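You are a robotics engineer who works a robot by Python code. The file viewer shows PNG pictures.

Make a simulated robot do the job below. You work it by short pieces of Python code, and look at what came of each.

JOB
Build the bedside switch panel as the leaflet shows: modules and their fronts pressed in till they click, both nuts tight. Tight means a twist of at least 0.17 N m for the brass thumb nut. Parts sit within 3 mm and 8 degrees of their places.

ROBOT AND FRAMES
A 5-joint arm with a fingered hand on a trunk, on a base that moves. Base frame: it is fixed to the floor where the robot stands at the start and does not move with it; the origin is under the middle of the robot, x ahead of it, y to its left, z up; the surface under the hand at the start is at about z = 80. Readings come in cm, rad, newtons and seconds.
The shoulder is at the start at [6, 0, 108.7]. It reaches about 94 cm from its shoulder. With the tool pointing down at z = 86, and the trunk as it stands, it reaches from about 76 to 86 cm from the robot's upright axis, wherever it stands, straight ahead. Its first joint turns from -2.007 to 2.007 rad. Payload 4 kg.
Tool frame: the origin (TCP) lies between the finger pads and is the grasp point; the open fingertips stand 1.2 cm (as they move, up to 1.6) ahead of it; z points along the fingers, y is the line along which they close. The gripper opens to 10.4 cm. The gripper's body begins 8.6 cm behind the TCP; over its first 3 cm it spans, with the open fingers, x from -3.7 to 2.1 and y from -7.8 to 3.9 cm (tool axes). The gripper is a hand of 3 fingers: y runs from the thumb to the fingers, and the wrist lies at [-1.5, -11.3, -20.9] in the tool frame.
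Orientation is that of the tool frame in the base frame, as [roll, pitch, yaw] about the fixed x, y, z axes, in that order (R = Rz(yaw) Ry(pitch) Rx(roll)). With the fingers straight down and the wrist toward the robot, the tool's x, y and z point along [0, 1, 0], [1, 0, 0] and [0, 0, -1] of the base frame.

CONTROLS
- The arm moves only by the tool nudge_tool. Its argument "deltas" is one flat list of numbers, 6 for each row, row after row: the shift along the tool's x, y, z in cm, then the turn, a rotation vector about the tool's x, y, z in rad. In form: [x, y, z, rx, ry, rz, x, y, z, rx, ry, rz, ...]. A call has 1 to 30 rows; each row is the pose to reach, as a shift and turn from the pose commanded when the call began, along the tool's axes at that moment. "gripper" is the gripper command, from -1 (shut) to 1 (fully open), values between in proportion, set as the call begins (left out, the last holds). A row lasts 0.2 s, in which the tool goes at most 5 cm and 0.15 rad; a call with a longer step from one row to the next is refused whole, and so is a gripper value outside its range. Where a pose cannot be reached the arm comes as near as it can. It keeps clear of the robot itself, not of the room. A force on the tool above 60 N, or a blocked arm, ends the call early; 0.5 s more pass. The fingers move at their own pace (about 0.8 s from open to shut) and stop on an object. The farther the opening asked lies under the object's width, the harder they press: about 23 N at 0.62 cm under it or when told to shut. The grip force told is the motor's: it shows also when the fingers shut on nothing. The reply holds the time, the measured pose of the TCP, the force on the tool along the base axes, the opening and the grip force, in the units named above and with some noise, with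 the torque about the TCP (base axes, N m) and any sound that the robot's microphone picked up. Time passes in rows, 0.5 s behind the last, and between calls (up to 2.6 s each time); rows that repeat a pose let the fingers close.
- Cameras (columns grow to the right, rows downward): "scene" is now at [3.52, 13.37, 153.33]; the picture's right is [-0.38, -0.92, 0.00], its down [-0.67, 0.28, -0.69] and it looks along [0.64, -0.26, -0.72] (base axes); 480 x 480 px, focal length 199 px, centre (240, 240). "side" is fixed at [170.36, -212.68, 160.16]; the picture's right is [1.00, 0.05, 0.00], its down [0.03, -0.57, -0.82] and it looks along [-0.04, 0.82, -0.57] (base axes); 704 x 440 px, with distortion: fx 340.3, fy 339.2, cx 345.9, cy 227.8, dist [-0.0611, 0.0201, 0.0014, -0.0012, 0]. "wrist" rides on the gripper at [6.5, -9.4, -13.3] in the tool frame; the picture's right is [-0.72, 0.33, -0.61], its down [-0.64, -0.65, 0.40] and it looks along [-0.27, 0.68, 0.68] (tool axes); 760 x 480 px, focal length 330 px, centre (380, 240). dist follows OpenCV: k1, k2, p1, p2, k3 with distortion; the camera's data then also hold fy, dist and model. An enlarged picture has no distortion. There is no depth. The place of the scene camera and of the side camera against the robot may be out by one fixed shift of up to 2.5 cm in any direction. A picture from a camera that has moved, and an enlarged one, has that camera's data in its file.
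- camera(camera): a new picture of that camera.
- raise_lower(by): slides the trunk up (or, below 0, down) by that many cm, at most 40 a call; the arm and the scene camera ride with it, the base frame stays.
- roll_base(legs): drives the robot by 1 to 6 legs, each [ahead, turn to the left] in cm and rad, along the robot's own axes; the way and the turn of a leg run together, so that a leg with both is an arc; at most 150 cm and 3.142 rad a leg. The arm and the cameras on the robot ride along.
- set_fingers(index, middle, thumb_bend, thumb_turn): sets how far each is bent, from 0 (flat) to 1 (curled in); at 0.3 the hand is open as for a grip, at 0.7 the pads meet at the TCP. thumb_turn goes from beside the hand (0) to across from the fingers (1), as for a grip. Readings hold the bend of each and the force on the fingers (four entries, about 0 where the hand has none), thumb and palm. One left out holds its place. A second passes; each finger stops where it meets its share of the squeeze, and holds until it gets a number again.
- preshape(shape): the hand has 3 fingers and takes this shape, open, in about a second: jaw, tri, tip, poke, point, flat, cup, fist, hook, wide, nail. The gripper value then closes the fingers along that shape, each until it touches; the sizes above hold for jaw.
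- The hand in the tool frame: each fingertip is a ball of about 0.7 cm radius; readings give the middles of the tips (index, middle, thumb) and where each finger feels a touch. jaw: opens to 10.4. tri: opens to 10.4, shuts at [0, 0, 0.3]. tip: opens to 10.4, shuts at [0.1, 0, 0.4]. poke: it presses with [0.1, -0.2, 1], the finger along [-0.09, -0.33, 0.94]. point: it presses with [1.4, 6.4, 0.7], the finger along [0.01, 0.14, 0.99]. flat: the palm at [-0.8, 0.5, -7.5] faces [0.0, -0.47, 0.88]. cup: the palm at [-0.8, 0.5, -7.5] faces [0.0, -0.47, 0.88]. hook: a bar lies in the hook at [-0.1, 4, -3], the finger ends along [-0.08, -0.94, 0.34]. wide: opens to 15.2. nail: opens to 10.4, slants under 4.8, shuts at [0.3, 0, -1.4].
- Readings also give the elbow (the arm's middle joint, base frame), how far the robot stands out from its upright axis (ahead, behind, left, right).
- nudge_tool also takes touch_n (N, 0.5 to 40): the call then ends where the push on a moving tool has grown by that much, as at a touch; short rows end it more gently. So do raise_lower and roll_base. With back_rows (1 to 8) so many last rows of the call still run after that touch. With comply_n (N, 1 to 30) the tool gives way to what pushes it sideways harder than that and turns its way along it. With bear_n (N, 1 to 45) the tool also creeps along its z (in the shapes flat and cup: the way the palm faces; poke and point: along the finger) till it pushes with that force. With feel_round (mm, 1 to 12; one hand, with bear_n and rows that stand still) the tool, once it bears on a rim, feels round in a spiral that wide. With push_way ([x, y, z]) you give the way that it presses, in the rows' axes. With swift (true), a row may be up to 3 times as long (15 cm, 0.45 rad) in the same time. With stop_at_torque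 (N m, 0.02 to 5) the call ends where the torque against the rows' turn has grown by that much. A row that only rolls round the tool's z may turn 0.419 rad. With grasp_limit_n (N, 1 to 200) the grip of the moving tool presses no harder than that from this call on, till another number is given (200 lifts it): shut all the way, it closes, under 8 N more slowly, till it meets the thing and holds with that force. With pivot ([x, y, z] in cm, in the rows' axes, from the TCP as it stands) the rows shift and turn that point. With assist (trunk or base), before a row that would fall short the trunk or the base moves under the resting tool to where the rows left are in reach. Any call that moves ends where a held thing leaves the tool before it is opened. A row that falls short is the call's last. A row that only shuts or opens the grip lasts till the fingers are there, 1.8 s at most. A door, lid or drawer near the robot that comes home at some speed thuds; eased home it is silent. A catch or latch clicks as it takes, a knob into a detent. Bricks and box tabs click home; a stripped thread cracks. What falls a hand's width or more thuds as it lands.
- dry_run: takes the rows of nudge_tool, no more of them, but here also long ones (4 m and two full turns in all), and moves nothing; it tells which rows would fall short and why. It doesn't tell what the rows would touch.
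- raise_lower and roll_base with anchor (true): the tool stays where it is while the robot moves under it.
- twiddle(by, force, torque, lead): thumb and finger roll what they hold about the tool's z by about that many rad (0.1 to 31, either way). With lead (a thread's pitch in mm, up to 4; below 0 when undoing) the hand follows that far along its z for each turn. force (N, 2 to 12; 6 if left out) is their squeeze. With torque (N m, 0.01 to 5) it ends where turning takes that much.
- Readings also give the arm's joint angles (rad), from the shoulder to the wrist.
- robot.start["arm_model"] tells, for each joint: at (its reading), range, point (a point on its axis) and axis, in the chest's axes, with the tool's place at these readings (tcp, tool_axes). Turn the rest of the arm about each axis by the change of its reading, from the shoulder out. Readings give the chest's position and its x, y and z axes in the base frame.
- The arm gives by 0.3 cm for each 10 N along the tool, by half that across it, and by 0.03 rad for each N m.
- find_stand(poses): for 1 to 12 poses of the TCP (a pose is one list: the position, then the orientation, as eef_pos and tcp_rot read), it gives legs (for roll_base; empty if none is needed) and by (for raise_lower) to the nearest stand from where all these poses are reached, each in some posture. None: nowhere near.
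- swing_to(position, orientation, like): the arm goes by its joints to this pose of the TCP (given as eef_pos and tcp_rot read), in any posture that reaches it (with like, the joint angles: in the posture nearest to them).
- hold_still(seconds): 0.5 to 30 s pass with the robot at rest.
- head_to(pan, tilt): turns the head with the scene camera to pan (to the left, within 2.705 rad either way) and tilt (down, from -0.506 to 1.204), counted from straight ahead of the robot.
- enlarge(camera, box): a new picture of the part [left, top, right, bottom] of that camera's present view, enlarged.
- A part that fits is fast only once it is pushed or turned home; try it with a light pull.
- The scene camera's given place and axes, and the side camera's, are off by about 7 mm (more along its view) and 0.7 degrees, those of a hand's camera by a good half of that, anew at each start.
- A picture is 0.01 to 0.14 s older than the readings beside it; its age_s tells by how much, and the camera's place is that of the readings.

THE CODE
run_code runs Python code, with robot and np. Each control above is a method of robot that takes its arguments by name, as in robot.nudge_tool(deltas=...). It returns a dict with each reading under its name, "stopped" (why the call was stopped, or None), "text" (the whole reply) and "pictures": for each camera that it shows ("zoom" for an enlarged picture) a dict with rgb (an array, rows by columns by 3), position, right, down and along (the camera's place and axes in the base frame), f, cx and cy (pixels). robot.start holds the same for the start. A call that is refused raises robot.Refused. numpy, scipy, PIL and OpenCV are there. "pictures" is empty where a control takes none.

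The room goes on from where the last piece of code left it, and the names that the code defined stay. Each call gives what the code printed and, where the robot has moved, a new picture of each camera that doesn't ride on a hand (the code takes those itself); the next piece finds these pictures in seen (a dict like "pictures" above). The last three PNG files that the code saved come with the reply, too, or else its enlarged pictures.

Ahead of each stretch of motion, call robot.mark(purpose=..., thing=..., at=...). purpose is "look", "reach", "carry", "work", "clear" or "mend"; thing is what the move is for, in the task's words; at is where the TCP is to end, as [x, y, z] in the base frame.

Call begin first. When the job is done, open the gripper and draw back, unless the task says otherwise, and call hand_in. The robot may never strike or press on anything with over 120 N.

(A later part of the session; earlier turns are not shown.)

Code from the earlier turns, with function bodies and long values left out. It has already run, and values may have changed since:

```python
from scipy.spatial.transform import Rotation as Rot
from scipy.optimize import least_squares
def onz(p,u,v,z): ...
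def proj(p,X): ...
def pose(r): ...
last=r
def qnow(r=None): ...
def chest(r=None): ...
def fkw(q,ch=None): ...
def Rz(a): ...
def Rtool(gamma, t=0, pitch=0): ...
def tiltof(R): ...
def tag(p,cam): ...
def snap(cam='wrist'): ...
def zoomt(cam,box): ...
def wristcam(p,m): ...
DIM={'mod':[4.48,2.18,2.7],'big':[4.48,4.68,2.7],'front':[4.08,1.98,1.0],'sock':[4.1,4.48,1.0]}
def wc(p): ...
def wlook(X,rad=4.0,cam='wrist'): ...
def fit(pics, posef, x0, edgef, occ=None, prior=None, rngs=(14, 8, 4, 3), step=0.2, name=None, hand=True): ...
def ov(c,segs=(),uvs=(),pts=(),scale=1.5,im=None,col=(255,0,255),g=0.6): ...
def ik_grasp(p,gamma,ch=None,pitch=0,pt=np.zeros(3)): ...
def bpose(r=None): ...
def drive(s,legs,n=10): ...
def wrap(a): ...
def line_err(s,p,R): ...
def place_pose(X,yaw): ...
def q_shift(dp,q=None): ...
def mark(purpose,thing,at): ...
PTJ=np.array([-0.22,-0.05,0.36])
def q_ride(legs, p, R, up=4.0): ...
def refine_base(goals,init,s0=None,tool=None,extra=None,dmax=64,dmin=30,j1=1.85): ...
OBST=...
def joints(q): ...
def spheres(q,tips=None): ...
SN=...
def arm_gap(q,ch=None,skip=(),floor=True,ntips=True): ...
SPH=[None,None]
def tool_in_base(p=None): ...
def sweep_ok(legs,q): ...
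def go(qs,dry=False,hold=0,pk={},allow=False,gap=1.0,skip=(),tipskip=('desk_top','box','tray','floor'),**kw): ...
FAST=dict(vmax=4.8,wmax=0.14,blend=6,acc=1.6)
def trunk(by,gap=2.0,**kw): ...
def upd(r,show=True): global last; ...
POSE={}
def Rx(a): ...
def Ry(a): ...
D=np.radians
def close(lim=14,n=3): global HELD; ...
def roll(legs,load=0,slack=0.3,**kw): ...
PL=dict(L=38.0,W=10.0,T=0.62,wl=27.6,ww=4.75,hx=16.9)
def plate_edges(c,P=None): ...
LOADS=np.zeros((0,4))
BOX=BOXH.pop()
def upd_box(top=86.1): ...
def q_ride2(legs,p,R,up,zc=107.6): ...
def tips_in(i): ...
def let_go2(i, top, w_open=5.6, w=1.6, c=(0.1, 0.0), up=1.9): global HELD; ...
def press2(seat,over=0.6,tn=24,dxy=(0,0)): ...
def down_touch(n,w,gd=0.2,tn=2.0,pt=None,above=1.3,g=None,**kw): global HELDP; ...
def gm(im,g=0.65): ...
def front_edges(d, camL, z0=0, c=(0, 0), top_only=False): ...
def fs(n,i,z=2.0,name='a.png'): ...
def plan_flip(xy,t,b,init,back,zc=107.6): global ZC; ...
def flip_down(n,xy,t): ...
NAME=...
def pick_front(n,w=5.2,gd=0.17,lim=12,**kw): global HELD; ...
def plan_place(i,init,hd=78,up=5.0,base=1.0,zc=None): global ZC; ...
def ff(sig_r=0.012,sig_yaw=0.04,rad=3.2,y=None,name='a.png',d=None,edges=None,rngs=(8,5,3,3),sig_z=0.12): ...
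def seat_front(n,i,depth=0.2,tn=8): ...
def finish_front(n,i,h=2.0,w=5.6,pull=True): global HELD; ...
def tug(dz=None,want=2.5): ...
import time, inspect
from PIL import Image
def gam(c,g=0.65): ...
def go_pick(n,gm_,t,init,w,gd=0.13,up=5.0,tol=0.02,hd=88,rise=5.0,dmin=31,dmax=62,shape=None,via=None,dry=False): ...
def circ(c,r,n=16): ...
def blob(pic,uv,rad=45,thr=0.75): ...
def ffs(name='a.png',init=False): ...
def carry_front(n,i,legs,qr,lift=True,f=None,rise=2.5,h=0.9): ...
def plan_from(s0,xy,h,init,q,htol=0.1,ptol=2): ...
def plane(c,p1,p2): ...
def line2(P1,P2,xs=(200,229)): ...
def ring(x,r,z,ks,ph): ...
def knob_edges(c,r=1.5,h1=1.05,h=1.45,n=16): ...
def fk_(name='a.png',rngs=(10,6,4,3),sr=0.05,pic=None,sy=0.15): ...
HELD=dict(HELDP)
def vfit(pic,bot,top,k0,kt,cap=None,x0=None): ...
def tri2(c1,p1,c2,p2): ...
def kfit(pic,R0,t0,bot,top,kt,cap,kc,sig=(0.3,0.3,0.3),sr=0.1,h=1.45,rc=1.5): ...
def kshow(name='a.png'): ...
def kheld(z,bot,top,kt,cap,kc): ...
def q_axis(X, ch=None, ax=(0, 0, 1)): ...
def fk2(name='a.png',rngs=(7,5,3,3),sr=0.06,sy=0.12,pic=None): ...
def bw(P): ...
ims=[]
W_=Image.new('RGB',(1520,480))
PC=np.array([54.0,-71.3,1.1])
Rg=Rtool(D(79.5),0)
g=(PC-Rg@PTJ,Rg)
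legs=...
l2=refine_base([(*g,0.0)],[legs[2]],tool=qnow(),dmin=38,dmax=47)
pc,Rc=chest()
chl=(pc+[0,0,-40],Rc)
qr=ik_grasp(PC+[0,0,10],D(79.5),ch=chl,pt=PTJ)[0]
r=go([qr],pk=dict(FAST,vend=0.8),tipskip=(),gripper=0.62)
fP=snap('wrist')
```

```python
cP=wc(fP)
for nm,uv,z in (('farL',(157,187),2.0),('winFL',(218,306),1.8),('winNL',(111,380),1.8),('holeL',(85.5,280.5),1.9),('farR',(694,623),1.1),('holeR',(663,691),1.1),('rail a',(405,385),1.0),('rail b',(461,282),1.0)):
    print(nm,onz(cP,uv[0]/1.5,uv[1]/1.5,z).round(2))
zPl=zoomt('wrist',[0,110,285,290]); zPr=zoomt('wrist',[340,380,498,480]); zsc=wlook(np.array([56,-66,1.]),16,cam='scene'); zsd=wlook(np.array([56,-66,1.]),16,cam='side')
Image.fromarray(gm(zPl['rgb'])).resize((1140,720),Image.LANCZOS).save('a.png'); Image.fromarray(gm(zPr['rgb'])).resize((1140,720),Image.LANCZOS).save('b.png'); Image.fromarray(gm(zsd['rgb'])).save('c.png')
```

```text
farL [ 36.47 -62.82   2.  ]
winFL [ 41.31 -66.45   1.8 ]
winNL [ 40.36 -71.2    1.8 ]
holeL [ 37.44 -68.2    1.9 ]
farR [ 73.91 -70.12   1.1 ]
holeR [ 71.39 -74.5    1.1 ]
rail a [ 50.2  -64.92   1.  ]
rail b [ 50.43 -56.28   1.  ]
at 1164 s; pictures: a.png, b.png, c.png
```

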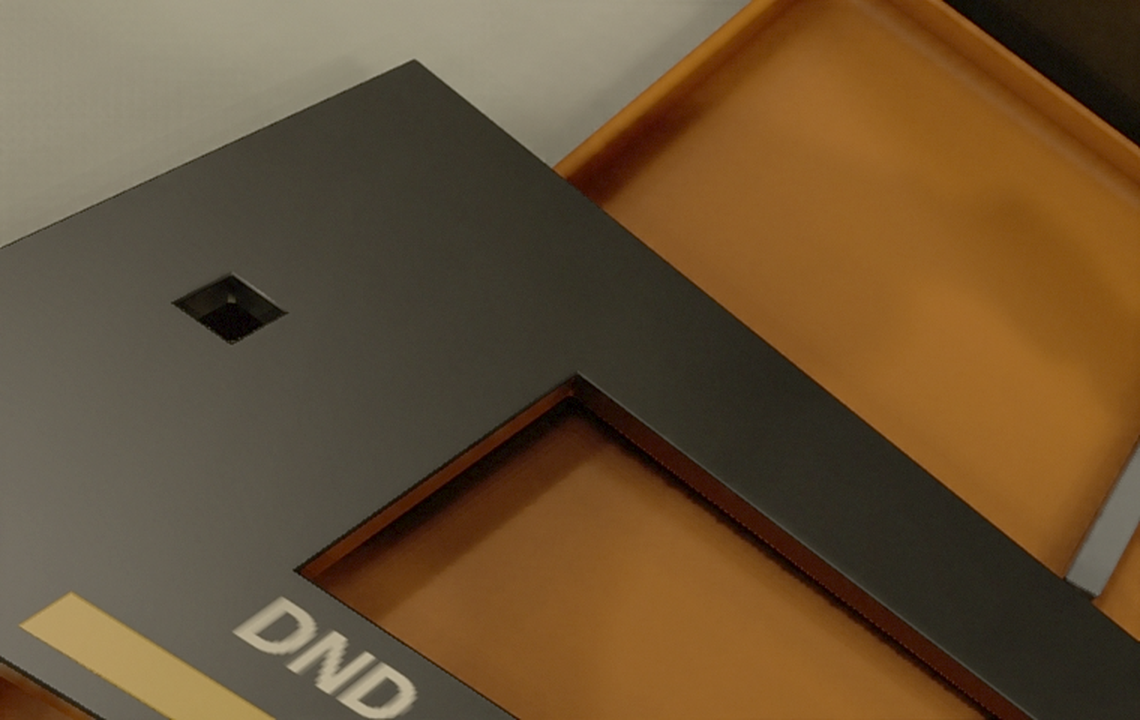

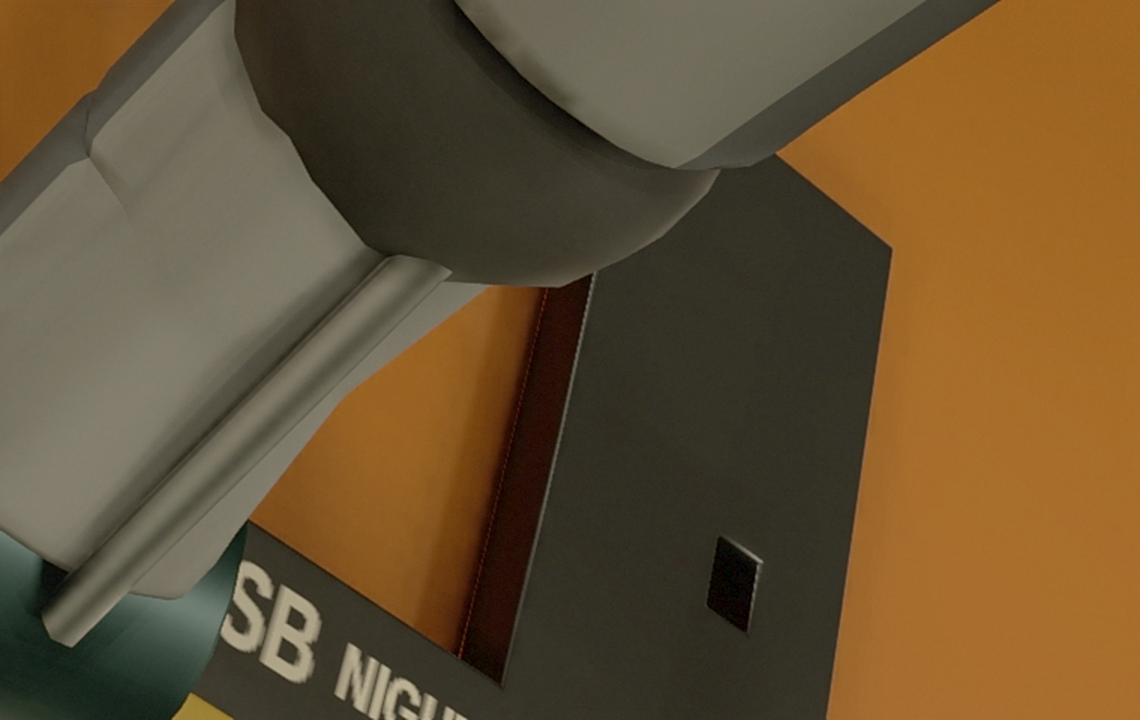

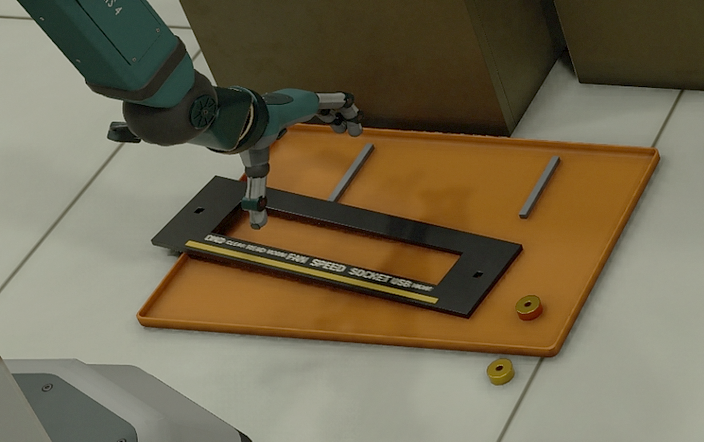

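```python
cl,cr=wc(zPl),wc(zPr)
def plate_pts(P):
    L,W,T,wl,ww,hs=P; h=hs/2
    return dict(FL=[-L/2,W/2,T],FR=[L/2,W/2,T],NL=[-L/2,-W/2,T],NR=[L/2,-W/2,T],wFL=[-wl/2,ww/2,T],wNL=[-wl/2,-ww/2,T],wNR=[wl/2,-ww/2,T],wFR=[wl/2,ww/2,T],wFLb=[-wl/2,ww/2,0],wFRb=[wl/2,ww/2,0],wNRb=[wl/2,-ww/2,0],wNLb=[-wl/2,-ww/2,0],
      l1=[-17-h,h,T],l2=[-17+h,h,T],l3=[-17+h,-h,T],l4=[-17-h,-h,T],r1=[17-h,h,T],r2=[17+h,h,T],r3=[17+h,-h,T],r4=[17-h,-h,T])
obs=[(cl,'FL',415,59),(cl,'wFL',579,372),(cl,'wNL',293,571),(cl,'l1',231,273),(cl,'l2',289,313),(cl,'l3',232,346),(cl,'l4',171,303),(cr,'FR',892,249),(cr,'wNR',503,688),(cr,'r1',720,535),(cr,'r2',763,562),(cr,'r3',748,635),(cr,'r4',707,606)]
lines=[(cl,'NL','NR',0,658),(cl,'NL','NR',100,720),(cl,'FL','FR',1066,578),(cl,'FL','NL',0,247),(cr,'FR','NR',826,720),(cr,'wFR','wNR',598,272),(cr,'wFRb','wNRb',547,287),(cr,'wFRb','wNRb',460,657),(cl,'wFLb','wFRb',992,720),(cl,'wFL','wFR',1040,720),(cP,'NL','NR',420,668),(cP,'FL','FR',570,520),(cP,'wFL','wFR',555,560)]
def pose6(x): return Rz(x[3])@Ry(x[4])@Rx(x[5]),x[:3]
def f(x):
    R,t=pose6(x); P={k:R@np.array(v)+t for k,v in plate_pts(x[6:]).items()}; o=[]
    for c,k,u,v in obs: o+=list(proj(c,P[k][None])[0]-np.array([u,v])/1.5)
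    for c,a,b,u,v in lines:
        n=np.cross(P[a]-c['position'],P[b]-c['position']); n/=np.linalg.norm(n); d=onz(c,u/1.5,v/1.5,0)-c['position']; o.append(n@d/np.linalg.norm(d)*c['f'])
    return np.array(o)
s=least_squares(f,[54.3,-71.3,0.9,D(-10.5),0.02,0,38,10,0.62,27.3,4.7,0.7]); print(s.x.round(3),np.degrees(s.x[3:6]).round(2)); print(s.fun.round(1))
```

```text
[ 54.391 -71.53    1.099  -0.18    0.036  -0.009  37.923   9.939   0.839  27.471   4.743   0.812] [-10.33   2.08  -0.51]
[ 0.2 -0.5 -1.  -0.3  1.3  0.3  0.2 -0.1 -1.4  0.  -0.6 -0.9  1.3  0.4  0.5 -0.5  1.3  0.7 -0.4 -2.  -0.9  0.3  0.9  1.4 -0.5  0.4 -0.7 -0.1 -2.
  0.5  0.2  0.1 -0.5 -0.9  3.1 -1.3  1.2 -0.2 -0.6]
at 1164 s; pictures: none, as the robot has not moved
```

```python
PL.update(L=37.95,W=9.96,T=0.82,wl=27.48,ww=4.75,hx=17.0,hs=0.81); DIM['plate']=[37.95,9.96,0.82]
POSE['plate']=pose6(s.x); Rp,tp=POSE['plate']
PTW=np.array([-0.1,-0.08,0.25]); Xg=tp+Rp@[0,0,0.36]
ya=np.arctan2(Rp[1,1],Rp[0,1])
qb,e=ik_grasp(Xg,ya,pitch=-np.arcsin(Rp[2,1]),pt=PTW); qa,_=ik_grasp(Xg+[0,0,2.6],ya,pitch=-np.arcsin(Rp[2,1]),pt=PTW); print(e,tiltof(fkw(qb)[1]))
OBST.pop('plate')
r=go([q_shift([0,0,2],qa),qa],pk=dict(vmax=2.5,vend=0.3,acc=0.6),gripper=0.46,hold=1); print(r['fingertips'])
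fQ=snap('wrist'); c=dict(wc(fQ)); c['rgb']=fQ['rgb']
def pl_segs(R,t,c):
    E=plate_edges(R.T@(c['position']-t)); h=PL['hs']/2
    for sx in(-17,17):
        K_=[(sx-h,-h),(sx+h,-h),(sx+h,h),(sx-h,h)]; E+=[(np.array([*K_[i],PL['T']]),np.array([*K_[(i+1)%4],PL['T']])) for i in range(4)]
    return [(R@a+t,R@b+t) for a,b in E]
def clipseg(segs,c,n=12):
    o=[]
    for a,b in segs:
        P=a+(b-a)*np.linspace(0,1,n)[:,None]; ok=(P-c['position'])@np.array(c['along'])>2
        o+=[(P[i],P[i+1]) for i in range(n-1) if ok[i] and ok[i+1]]
    return o
ov(c,clipseg(pl_segs(Rp,tp,c),c)).save('a.png')
```

```text
5.122819297863828e-13 -0.6418563317315088
t1166 p[54.26, -71.43, 4.12] F[-0.5, -0.8, 0.1] w11.28 g0
[[0.68, 6.12, 0.05], [-1.07, 6.25, 0.14], [0.02, -6.15, 0.02]]
at 1166 s; pictures: scene, side, a.png
```

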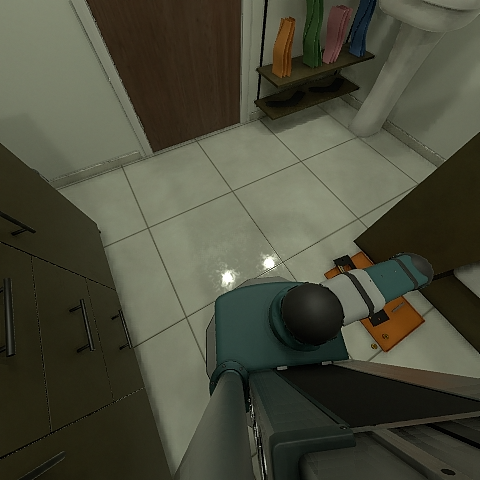

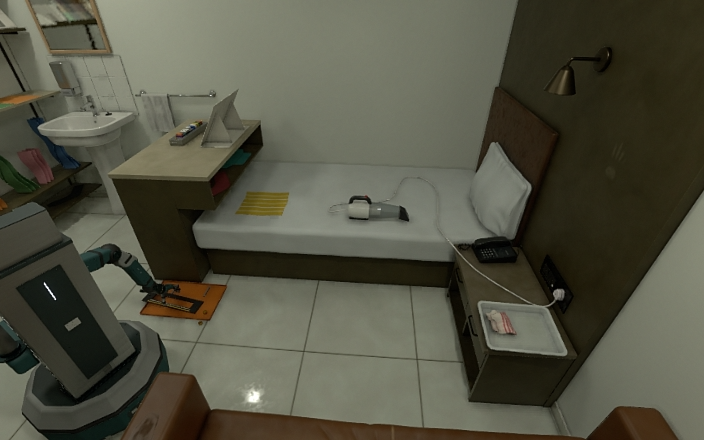

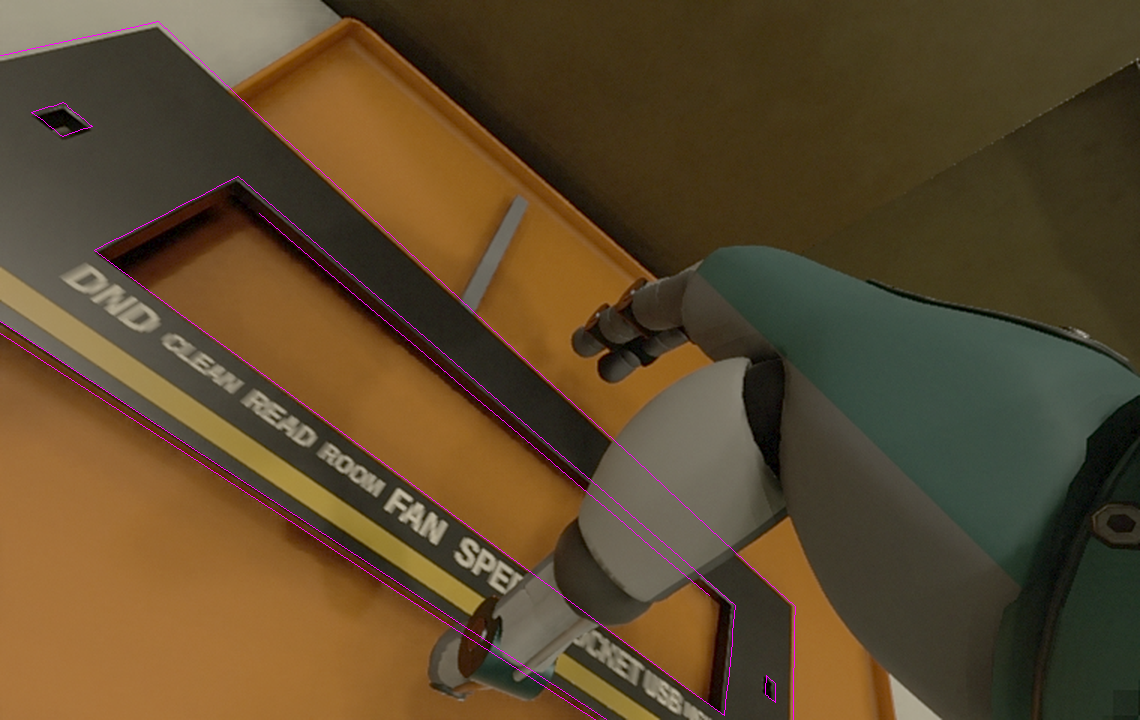

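```python
pb,Rb=fkw(qb)
r=go([qb],pk=dict(vmax=0.8,vend=0.12,acc=0.25),touch_n=2.5); print(pose(r)[0]-pb,r['finger forces']); assert not r['stopped']
HELDP=dict(n='plate',R=Rb.T@Rp,t=Rb.T@(tp-pose(r)[0]))
r=close(16,n=3); print(r['width']); assert 8.8<r['width']<10.3
mark('carry','cover plate',bw([0,0,0.7]))
r=go([q_shift([0,-0.1,0.6]),q_shift([0,-0.5,2.5])],pk=dict(vmax=0.8,vend=0.5,acc=0.3),hold=2); print(r['finger forces'],r['fingertips'],r['moment'],r.get('mean force'))
def pshow(name='a.png',extra=None):
    f_=snap('wrist'); c=dict(wc(f_)); c['rgb']=f_['rgb']; pp,R=pose(f_['read']); im=ov(c,clipseg(pl_segs(R@HELD['R'],pp+R@HELD['t'],c),c)); im.save(name); return f_
fQ=pshow()
```

```text
t1168 p[54.5, -71.41, 1.7] F[-1.1, 0.1, 0.1] w11.28 g0
[0.183 0.032 0.145] [0.0, 0.1, 0.0, 0.0, 0.0, 0.0]
t1169 p[54.44, -71.47, 1.8] F[0.13, -0.06, 1.13] w9.53 g16 touch: [[0.54, 4.92, -0.23], [-1.12, 4.9, 0.38], [0.01, -5.09, -0.04]]
   forces [9.3, 6.8, 0.0, 0.1, 15.6, 0.0] [[0.64, 5.46, 0.41], [-1.1, 5.38, 0.4], [0.02, -5.7, 0.26]]
9.53
t1171 p[54.38, -71.93, 4.19] F[0.12, 0.13, -1.99] w9.47 g15 touch: [[0.58, 4.89, -0.29], [-1.11, 4.87, 0.4], [0.0, -5.07, 0.19]]
[9.0, 6.7, 0.0, 0.0, 14.9, 0.0] [[0.64, 5.46, 0.41], [-1.1, 5.38, 0.4], [0.02, -5.7, 0.26]] [0.01, 0.03, 0.0] [0.12, 0.13, -1.99]
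at 1171 s; pictures: scene, side, a.png
```

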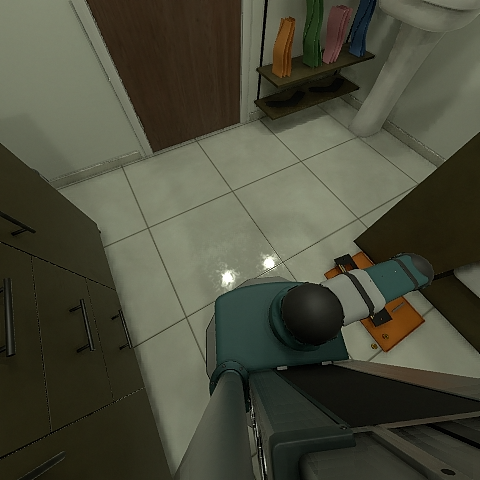

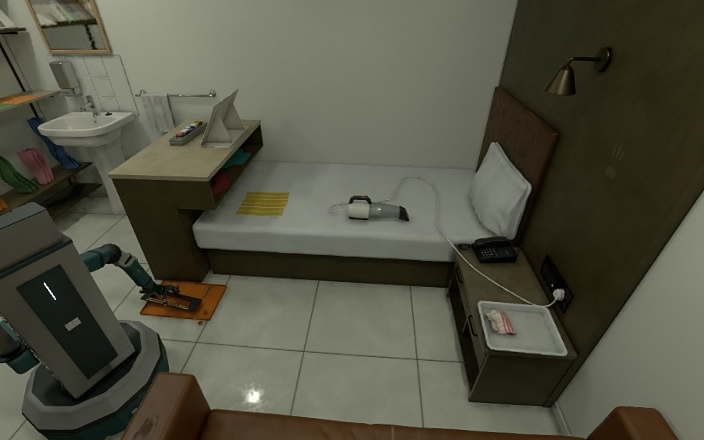

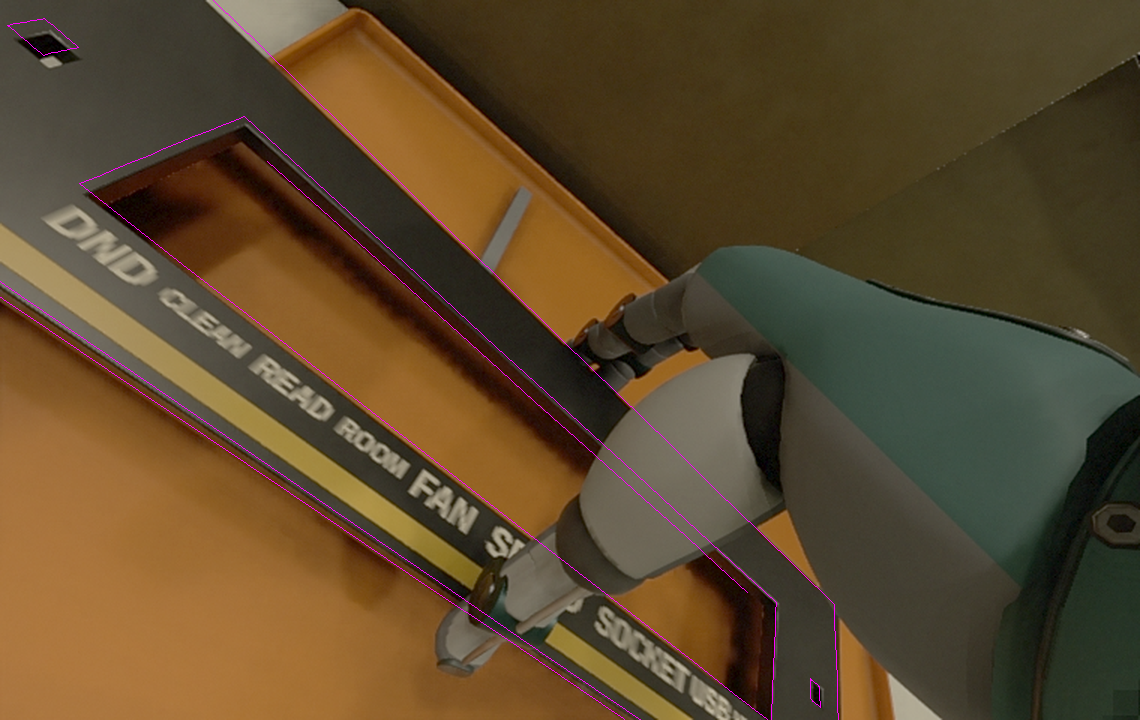

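```python
def pl_fit_edges(c):
    L,W,T,wl,ww,h=PL['L']/2,PL['W']/2,PL['T'],PL['wl']/2,PL['ww']/2,PL['hs']/2; A=lambda *v:np.array(v,float)
    E=[(A(-17,W,T),A(-1.8,W,T)),(A(-wl,ww,T),A(-3,ww,T)),(A(-wl,-ww,T),A(-wl,ww,T)),(A(-wl,-ww,T),A(-2.5,-ww,T)),(A(-10,-W,0),A(-2.5,-W,0)),(A(-wl+1,ww,0),A(-3,ww,0)),
       (A(L,W,T),A(L,-2,T)),(A(15.5,W,T),A(L,W,T)),(A(wl,ww,T),A(wl,-ww,T)),(A(6,-ww,T),A(wl,-ww,T)),(A(wl,ww-0.6,0),A(wl,-ww+0.6,0))]
    for sx in(-17,17):
        K_=[(sx-h,-h),(sx+h,-h),(sx+h,h),(sx-h,h)]; E+=[(A(*K_[i],T),A(*K_[(i+1)%4],T)) for i in range(4)]
    return E
def zset():
    return [zoomt('wrist',b) for b in ([0,0,285,180],[100,140,420,342],[450,354,649.5,480])]
def fp(name='a.png',rngs=(12,7,4,3),pics=None):
    pics=pics or zset(); pp,R=pose(pics[0]['read']); H=dict(HELD); P=[(z,wc(z)) for z in pics]
    for z in pics[1:]: z['read']=pics[0]['read']
    P=[(z,wc(z)) for z in pics]
    def hp(x): return H['R']@Rot.from_rotvec(x[3:6]).as_matrix(),H['t']+x[:3]
    def posef(x): Rh,th=hp(x); return R@Rh,pp+R@th
    x,info=fit(P,posef,np.full(6,1e-3),pl_fit_edges,hand=False,prior=lambda x:np.r_[x[:3]/0.3,x[3:]/0.03],rngs=rngs,step=0.15)
    HELD['R'],HELD['t']=hp(x); print('held',HELD['t'].round(3),'rv',np.degrees(Rot.from_matrix(HELDP['R'].T@HELD['R']).as_rotvec()).round(2),'change',x[:3].round(2),np.degrees(x[3:]).round(2),[len(m[1]) for m in info['M']],info['inl'])
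    if name:
        W_=Image.new('RGB',(1520,960)); Rw,tw=posef(x)
        for k,(z,c) in enumerate(P):
            c=dict(c); c['rgb']=z['rgb']; W_.paste(ov(c,clipseg([(Rw@a+tw,Rw@b+tw) for a,b in pl_fit_edges(0)],c,3),uvs=info['M'][k][2],scale=1.0),((k%2)*760,(k//2)*480))
        W_.save(name)
    return pics
POSE.pop('plate',None)
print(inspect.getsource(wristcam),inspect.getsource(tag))
fp(rngs=(25,14,8,4,3)); fp();
```

```text
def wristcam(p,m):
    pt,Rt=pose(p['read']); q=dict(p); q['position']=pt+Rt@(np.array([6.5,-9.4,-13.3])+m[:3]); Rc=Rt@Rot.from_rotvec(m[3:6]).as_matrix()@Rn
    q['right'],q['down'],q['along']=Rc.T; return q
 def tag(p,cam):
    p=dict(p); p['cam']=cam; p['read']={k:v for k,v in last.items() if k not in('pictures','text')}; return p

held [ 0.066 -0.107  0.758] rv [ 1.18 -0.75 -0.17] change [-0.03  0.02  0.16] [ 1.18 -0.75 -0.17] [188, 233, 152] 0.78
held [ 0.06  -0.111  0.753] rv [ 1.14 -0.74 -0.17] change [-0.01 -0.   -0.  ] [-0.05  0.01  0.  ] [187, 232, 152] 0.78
at 1171 s; pictures: a.png
```

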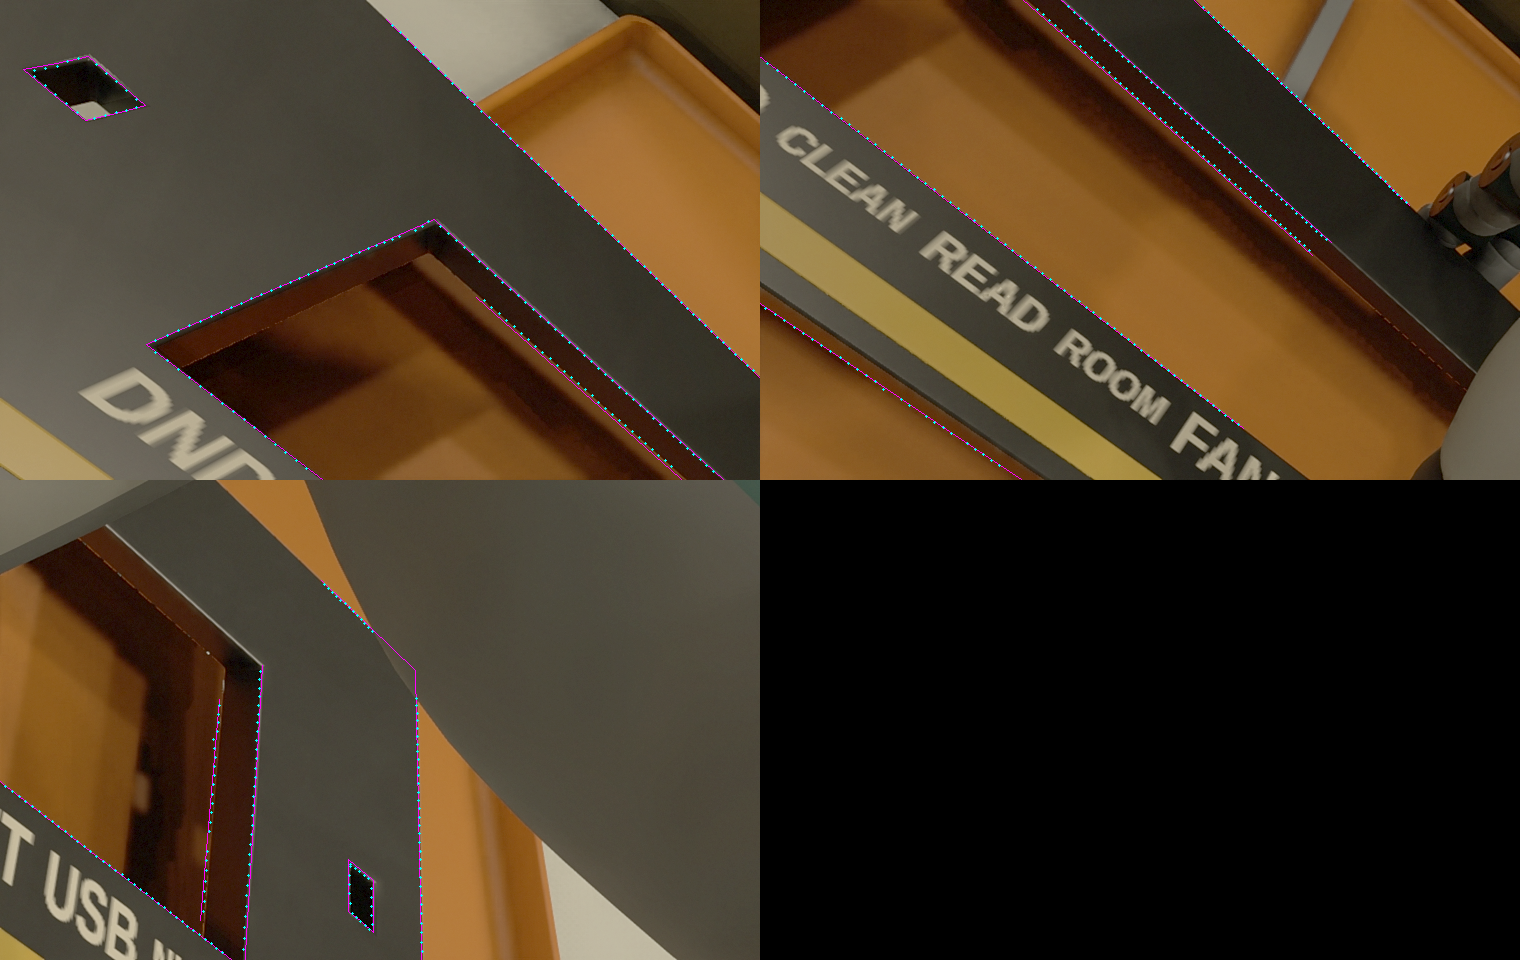

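```python
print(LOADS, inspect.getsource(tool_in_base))
LOADS=np.array([np.r_[HELD['R']@[x,y,0.4]+HELD['t'],0.9] for x in np.linspace(-18.5,18.5,9) for y in (-4.5,0,4.5)]); SPH[1]=None
print(len(SN),len(spheres(qnow())))
SN=list(SN[:len(spheres(qnow()))-len(LOADS)])+['load']*40
trunk(40,gap=0.5); fp(name=None)
def plate_goal(h=0): return place_pose(bw([0,0,h]),BOX[2]-np.pi/2)
SPH[1]=None
legs=refine_base([(*plate_goal(),0)],[[45,-0.35],[50,-0.7],[65,-0.35]],extra=lambda e:10*abs(wrap(e[2]-D(80))),dmin=38,dmax=48)
qr=q_ride(legs,*plate_goal(),up=6.5); print(qr.round(2),sweep_ok(legs,qr),fkw(qr)[0])
```

```text
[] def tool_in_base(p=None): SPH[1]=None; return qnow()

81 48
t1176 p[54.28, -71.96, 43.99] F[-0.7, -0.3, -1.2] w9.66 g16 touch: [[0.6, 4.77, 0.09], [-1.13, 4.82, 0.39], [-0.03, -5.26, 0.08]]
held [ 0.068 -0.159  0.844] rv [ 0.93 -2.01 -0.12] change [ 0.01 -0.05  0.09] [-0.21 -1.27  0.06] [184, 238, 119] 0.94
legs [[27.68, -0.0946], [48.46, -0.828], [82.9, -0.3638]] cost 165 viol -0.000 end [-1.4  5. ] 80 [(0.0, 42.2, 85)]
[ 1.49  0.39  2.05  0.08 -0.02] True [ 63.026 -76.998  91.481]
at 1176 s; pictures: scene, side, 1760_zoom.png, 1761_zoom.png, 1762_zoom.png
```

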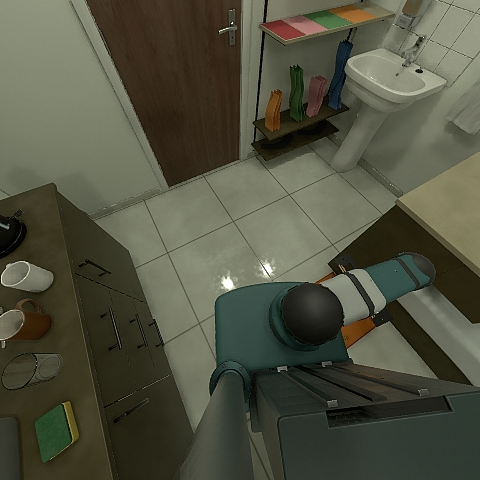

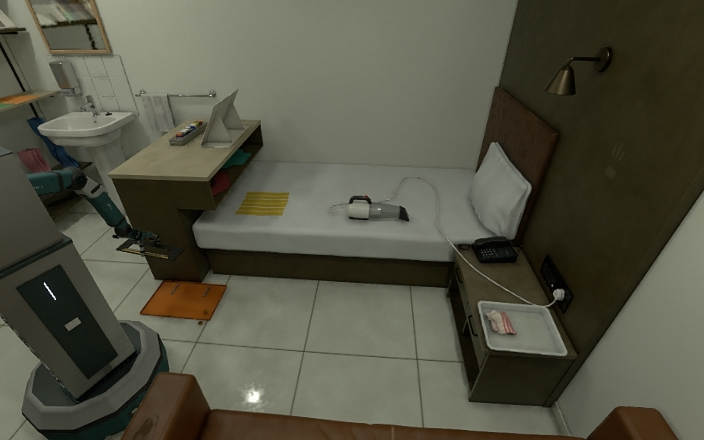

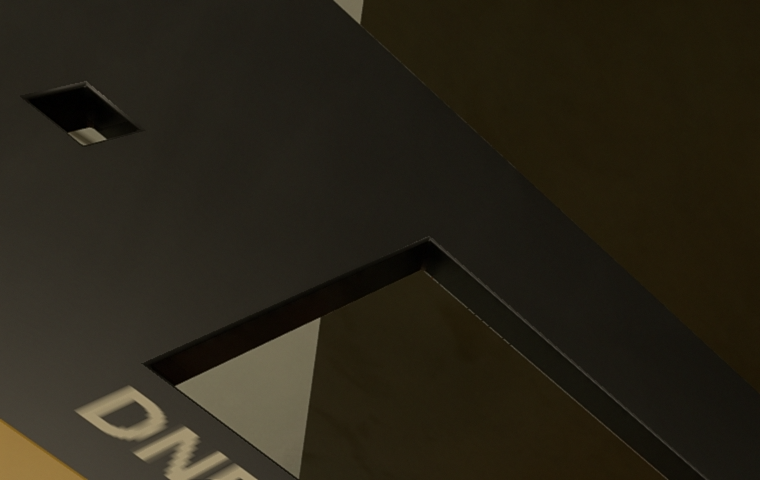

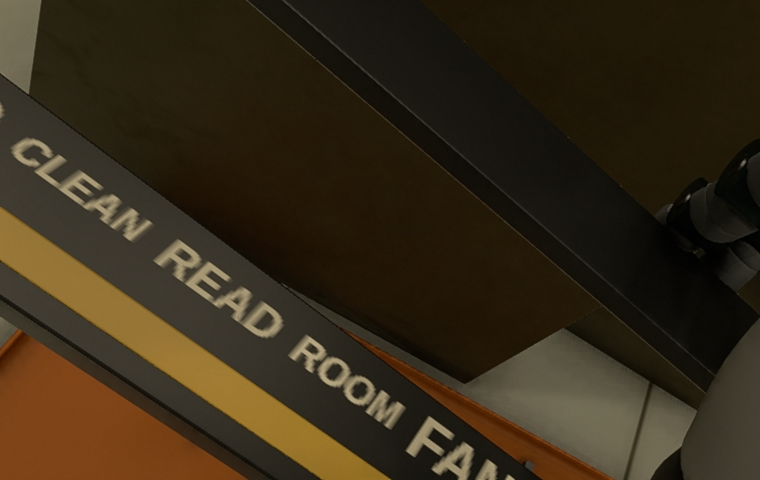

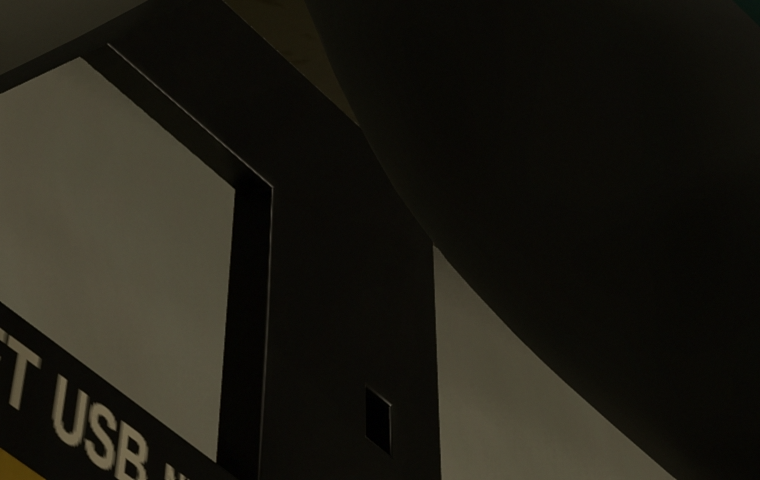

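```python
t0_=last['clock']; r=go([qr],pk=dict(FAST,vend=0.6),tipskip=()); assert np.linalg.norm(pose(r)[0]-fkw(qr)[0])<1.5 and r['width']>9
print(last['clock']-t0_,r['fingertips'],r['finger forces'],r['bend']); fp(rngs=(16,8,4,3));
```

```text
t1179 p[63.19, -76.78, 91.67] F[0.0, -0.1, -1.8] w9.73 g16 touch: [[0.53, 4.83, 0.26], [-1.13, 4.86, 0.34], [-0.06, -5.18, 0.31]]
3.0 [[0.59, 5.28, 0.38], [-1.14, 5.18, 0.43], [0.02, -5.7, 0.26]] [10.2, 5.6, 0.0, 0.0, 15.6, 0.1] [0.33, 0.35, 0.32, 0.98]
held [-0.783 -0.202  1.124] rv [-1.1  -1.54  0.39] change [-0.85 -0.04  0.28] [-2.02  0.48  0.54] [37, 71, 48] 0.68
at 1179 s; pictures: scene, side, a.png
```

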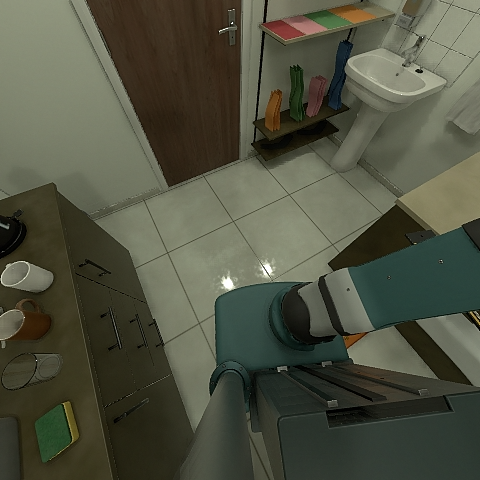

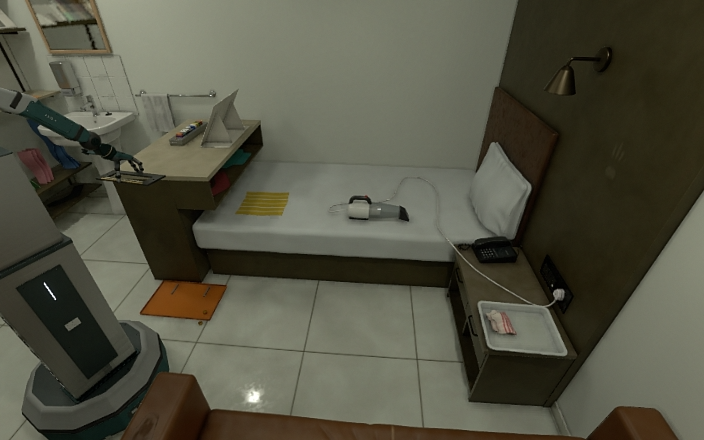

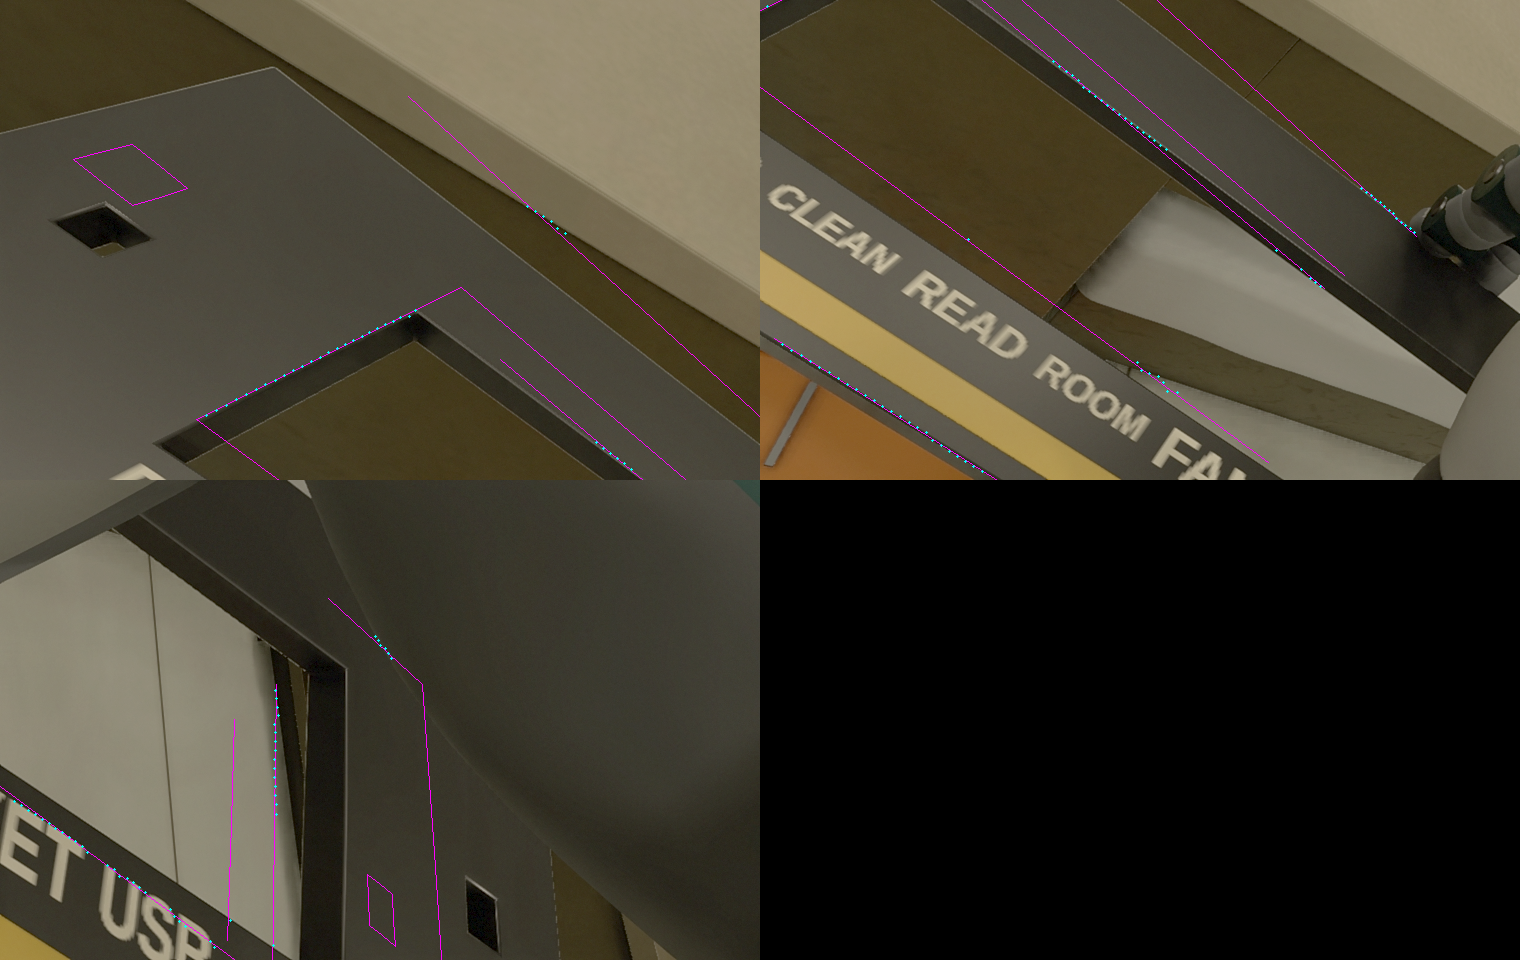

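```python
Z=zset(); 
for z in Z[1:]: z['read']=Z[0]['read']
CZ=[wc(z) for z in Z]
PP=plate_pts([PL['L'],PL['W'],PL['T'],PL['wl'],PL['ww'],PL['hs']])
def pl_points(obs,Z):
    pp,R=pose(Z[0]['read']); CZ=[wc(z) for z in Z]; H=dict(HELDP)
    def hp(x): return H['R']@Rot.from_rotvec(x[3:6]).as_matrix(),H['t']+x[:3]
    def f(x):
        Rh,th=hp(x); return np.concatenate([proj(CZ[k],(pp+R@(Rh@PP[n]+th))[None])[0]-[u,v] for k,n,u,v in obs])
    s=least_squares(f,np.zeros(6)); HELD['R'],HELD['t']=hp(s.x); print(HELD['t'],np.degrees(s.x[3:]),np.abs(s.fun).mean())
pl_points([(0,'l4',52,220),(0,'l1',106,202),(0,'l2',152,239),(0,'l3',100,259),(0,'wFL',416,311),(0,'wNL',154,443),(0,'FL',275,67),(2,'r1',466,397),(2,'r2',497,419),(2,'r3',499,474),(2,'r4',467,452),(2,'wFR',348,187)],Z)
fp(pics=Z,rngs=(5,3,3));
for nm,x,y in (('index',0.6,4.98),('middle',-1.1,4.98),('thumb',0,-4.98)):
    P0=HELD['R'].T@(np.array([x,y,0.3])-HELD['t']); print(nm,'plate top/bottom at tool z',[(HELD['R']@[P0[0],P0[1],zz]+HELD['t'])[2].round(2) for zz in (0.82,0)])
print(last['text'])
```

```text
[-0.072 -0.252  0.98 ] [ 0.945 -8.536 -0.248] 0.9059422252607708
held [-0.037 -0.232  1.005] rv [ 1.67 -8.68 -0.22] change [0.03 0.02 0.03] [ 0.73 -0.14 -0.02] [165, 261, 117] 0.78
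index plate top/bottom at tool z [np.float64(0.1), np.float64(0.91)]
middle plate top/bottom at tool z [np.float64(-0.08), np.float64(0.74)]
thumb plate top/bottom at tool z [np.float64(0.32), np.float64(1.14)]
clock: 1179.1
eef_pos: [63.19, -76.78, 91.67]
tcp_rot: [-3.121, 0.014, 2.783]
contact_force: [0.0, -0.1, -1.8]
moment: [0.04, -0.03, 0.0]
width: 9.73
grasp_force: 16.1
shape: wide
bend: [0.33, 0.35, 0.32, 0.98]
finger forces: [10.2, 5.6, 0.0, 0.0, 15.6, 0.1]
fingertips: [[0.59, 5.28, 0.38], [-1.14, 5.18, 0.43], [0.02, -5.7, 0.26]]
touch: [[0.53, 4.83, 0.26], [-1.13, 4.86, 0.34], [-0.06, -5.18, 0.31]]
joint angles: [1.491, 0.389, 0.0, 2.04, 0.0, 0.086, -0.024]
elbow: [50.65, -111.9, 136.88]
joints allow a turn about the tool's z of: [0.0, 0.0]
trunk travel left (down, up): [-58.7, 40.3]
robot x, y, heading: [50.61, -129.5, 2.682]
stands out: [28.6, 28.6, 32.6, 60.6]
chest position: [50.27, -129.55, 107.2]
chest axes: [[-0.8965, 0.443, 0.0], [-0.443, -0.8965, 0.0002], [0.0001, 0.0001, 1.0]]
head pan, tilt: [-0.098, 1.101]
stops so far: 2
at 1179 s; pictures: a.png
```

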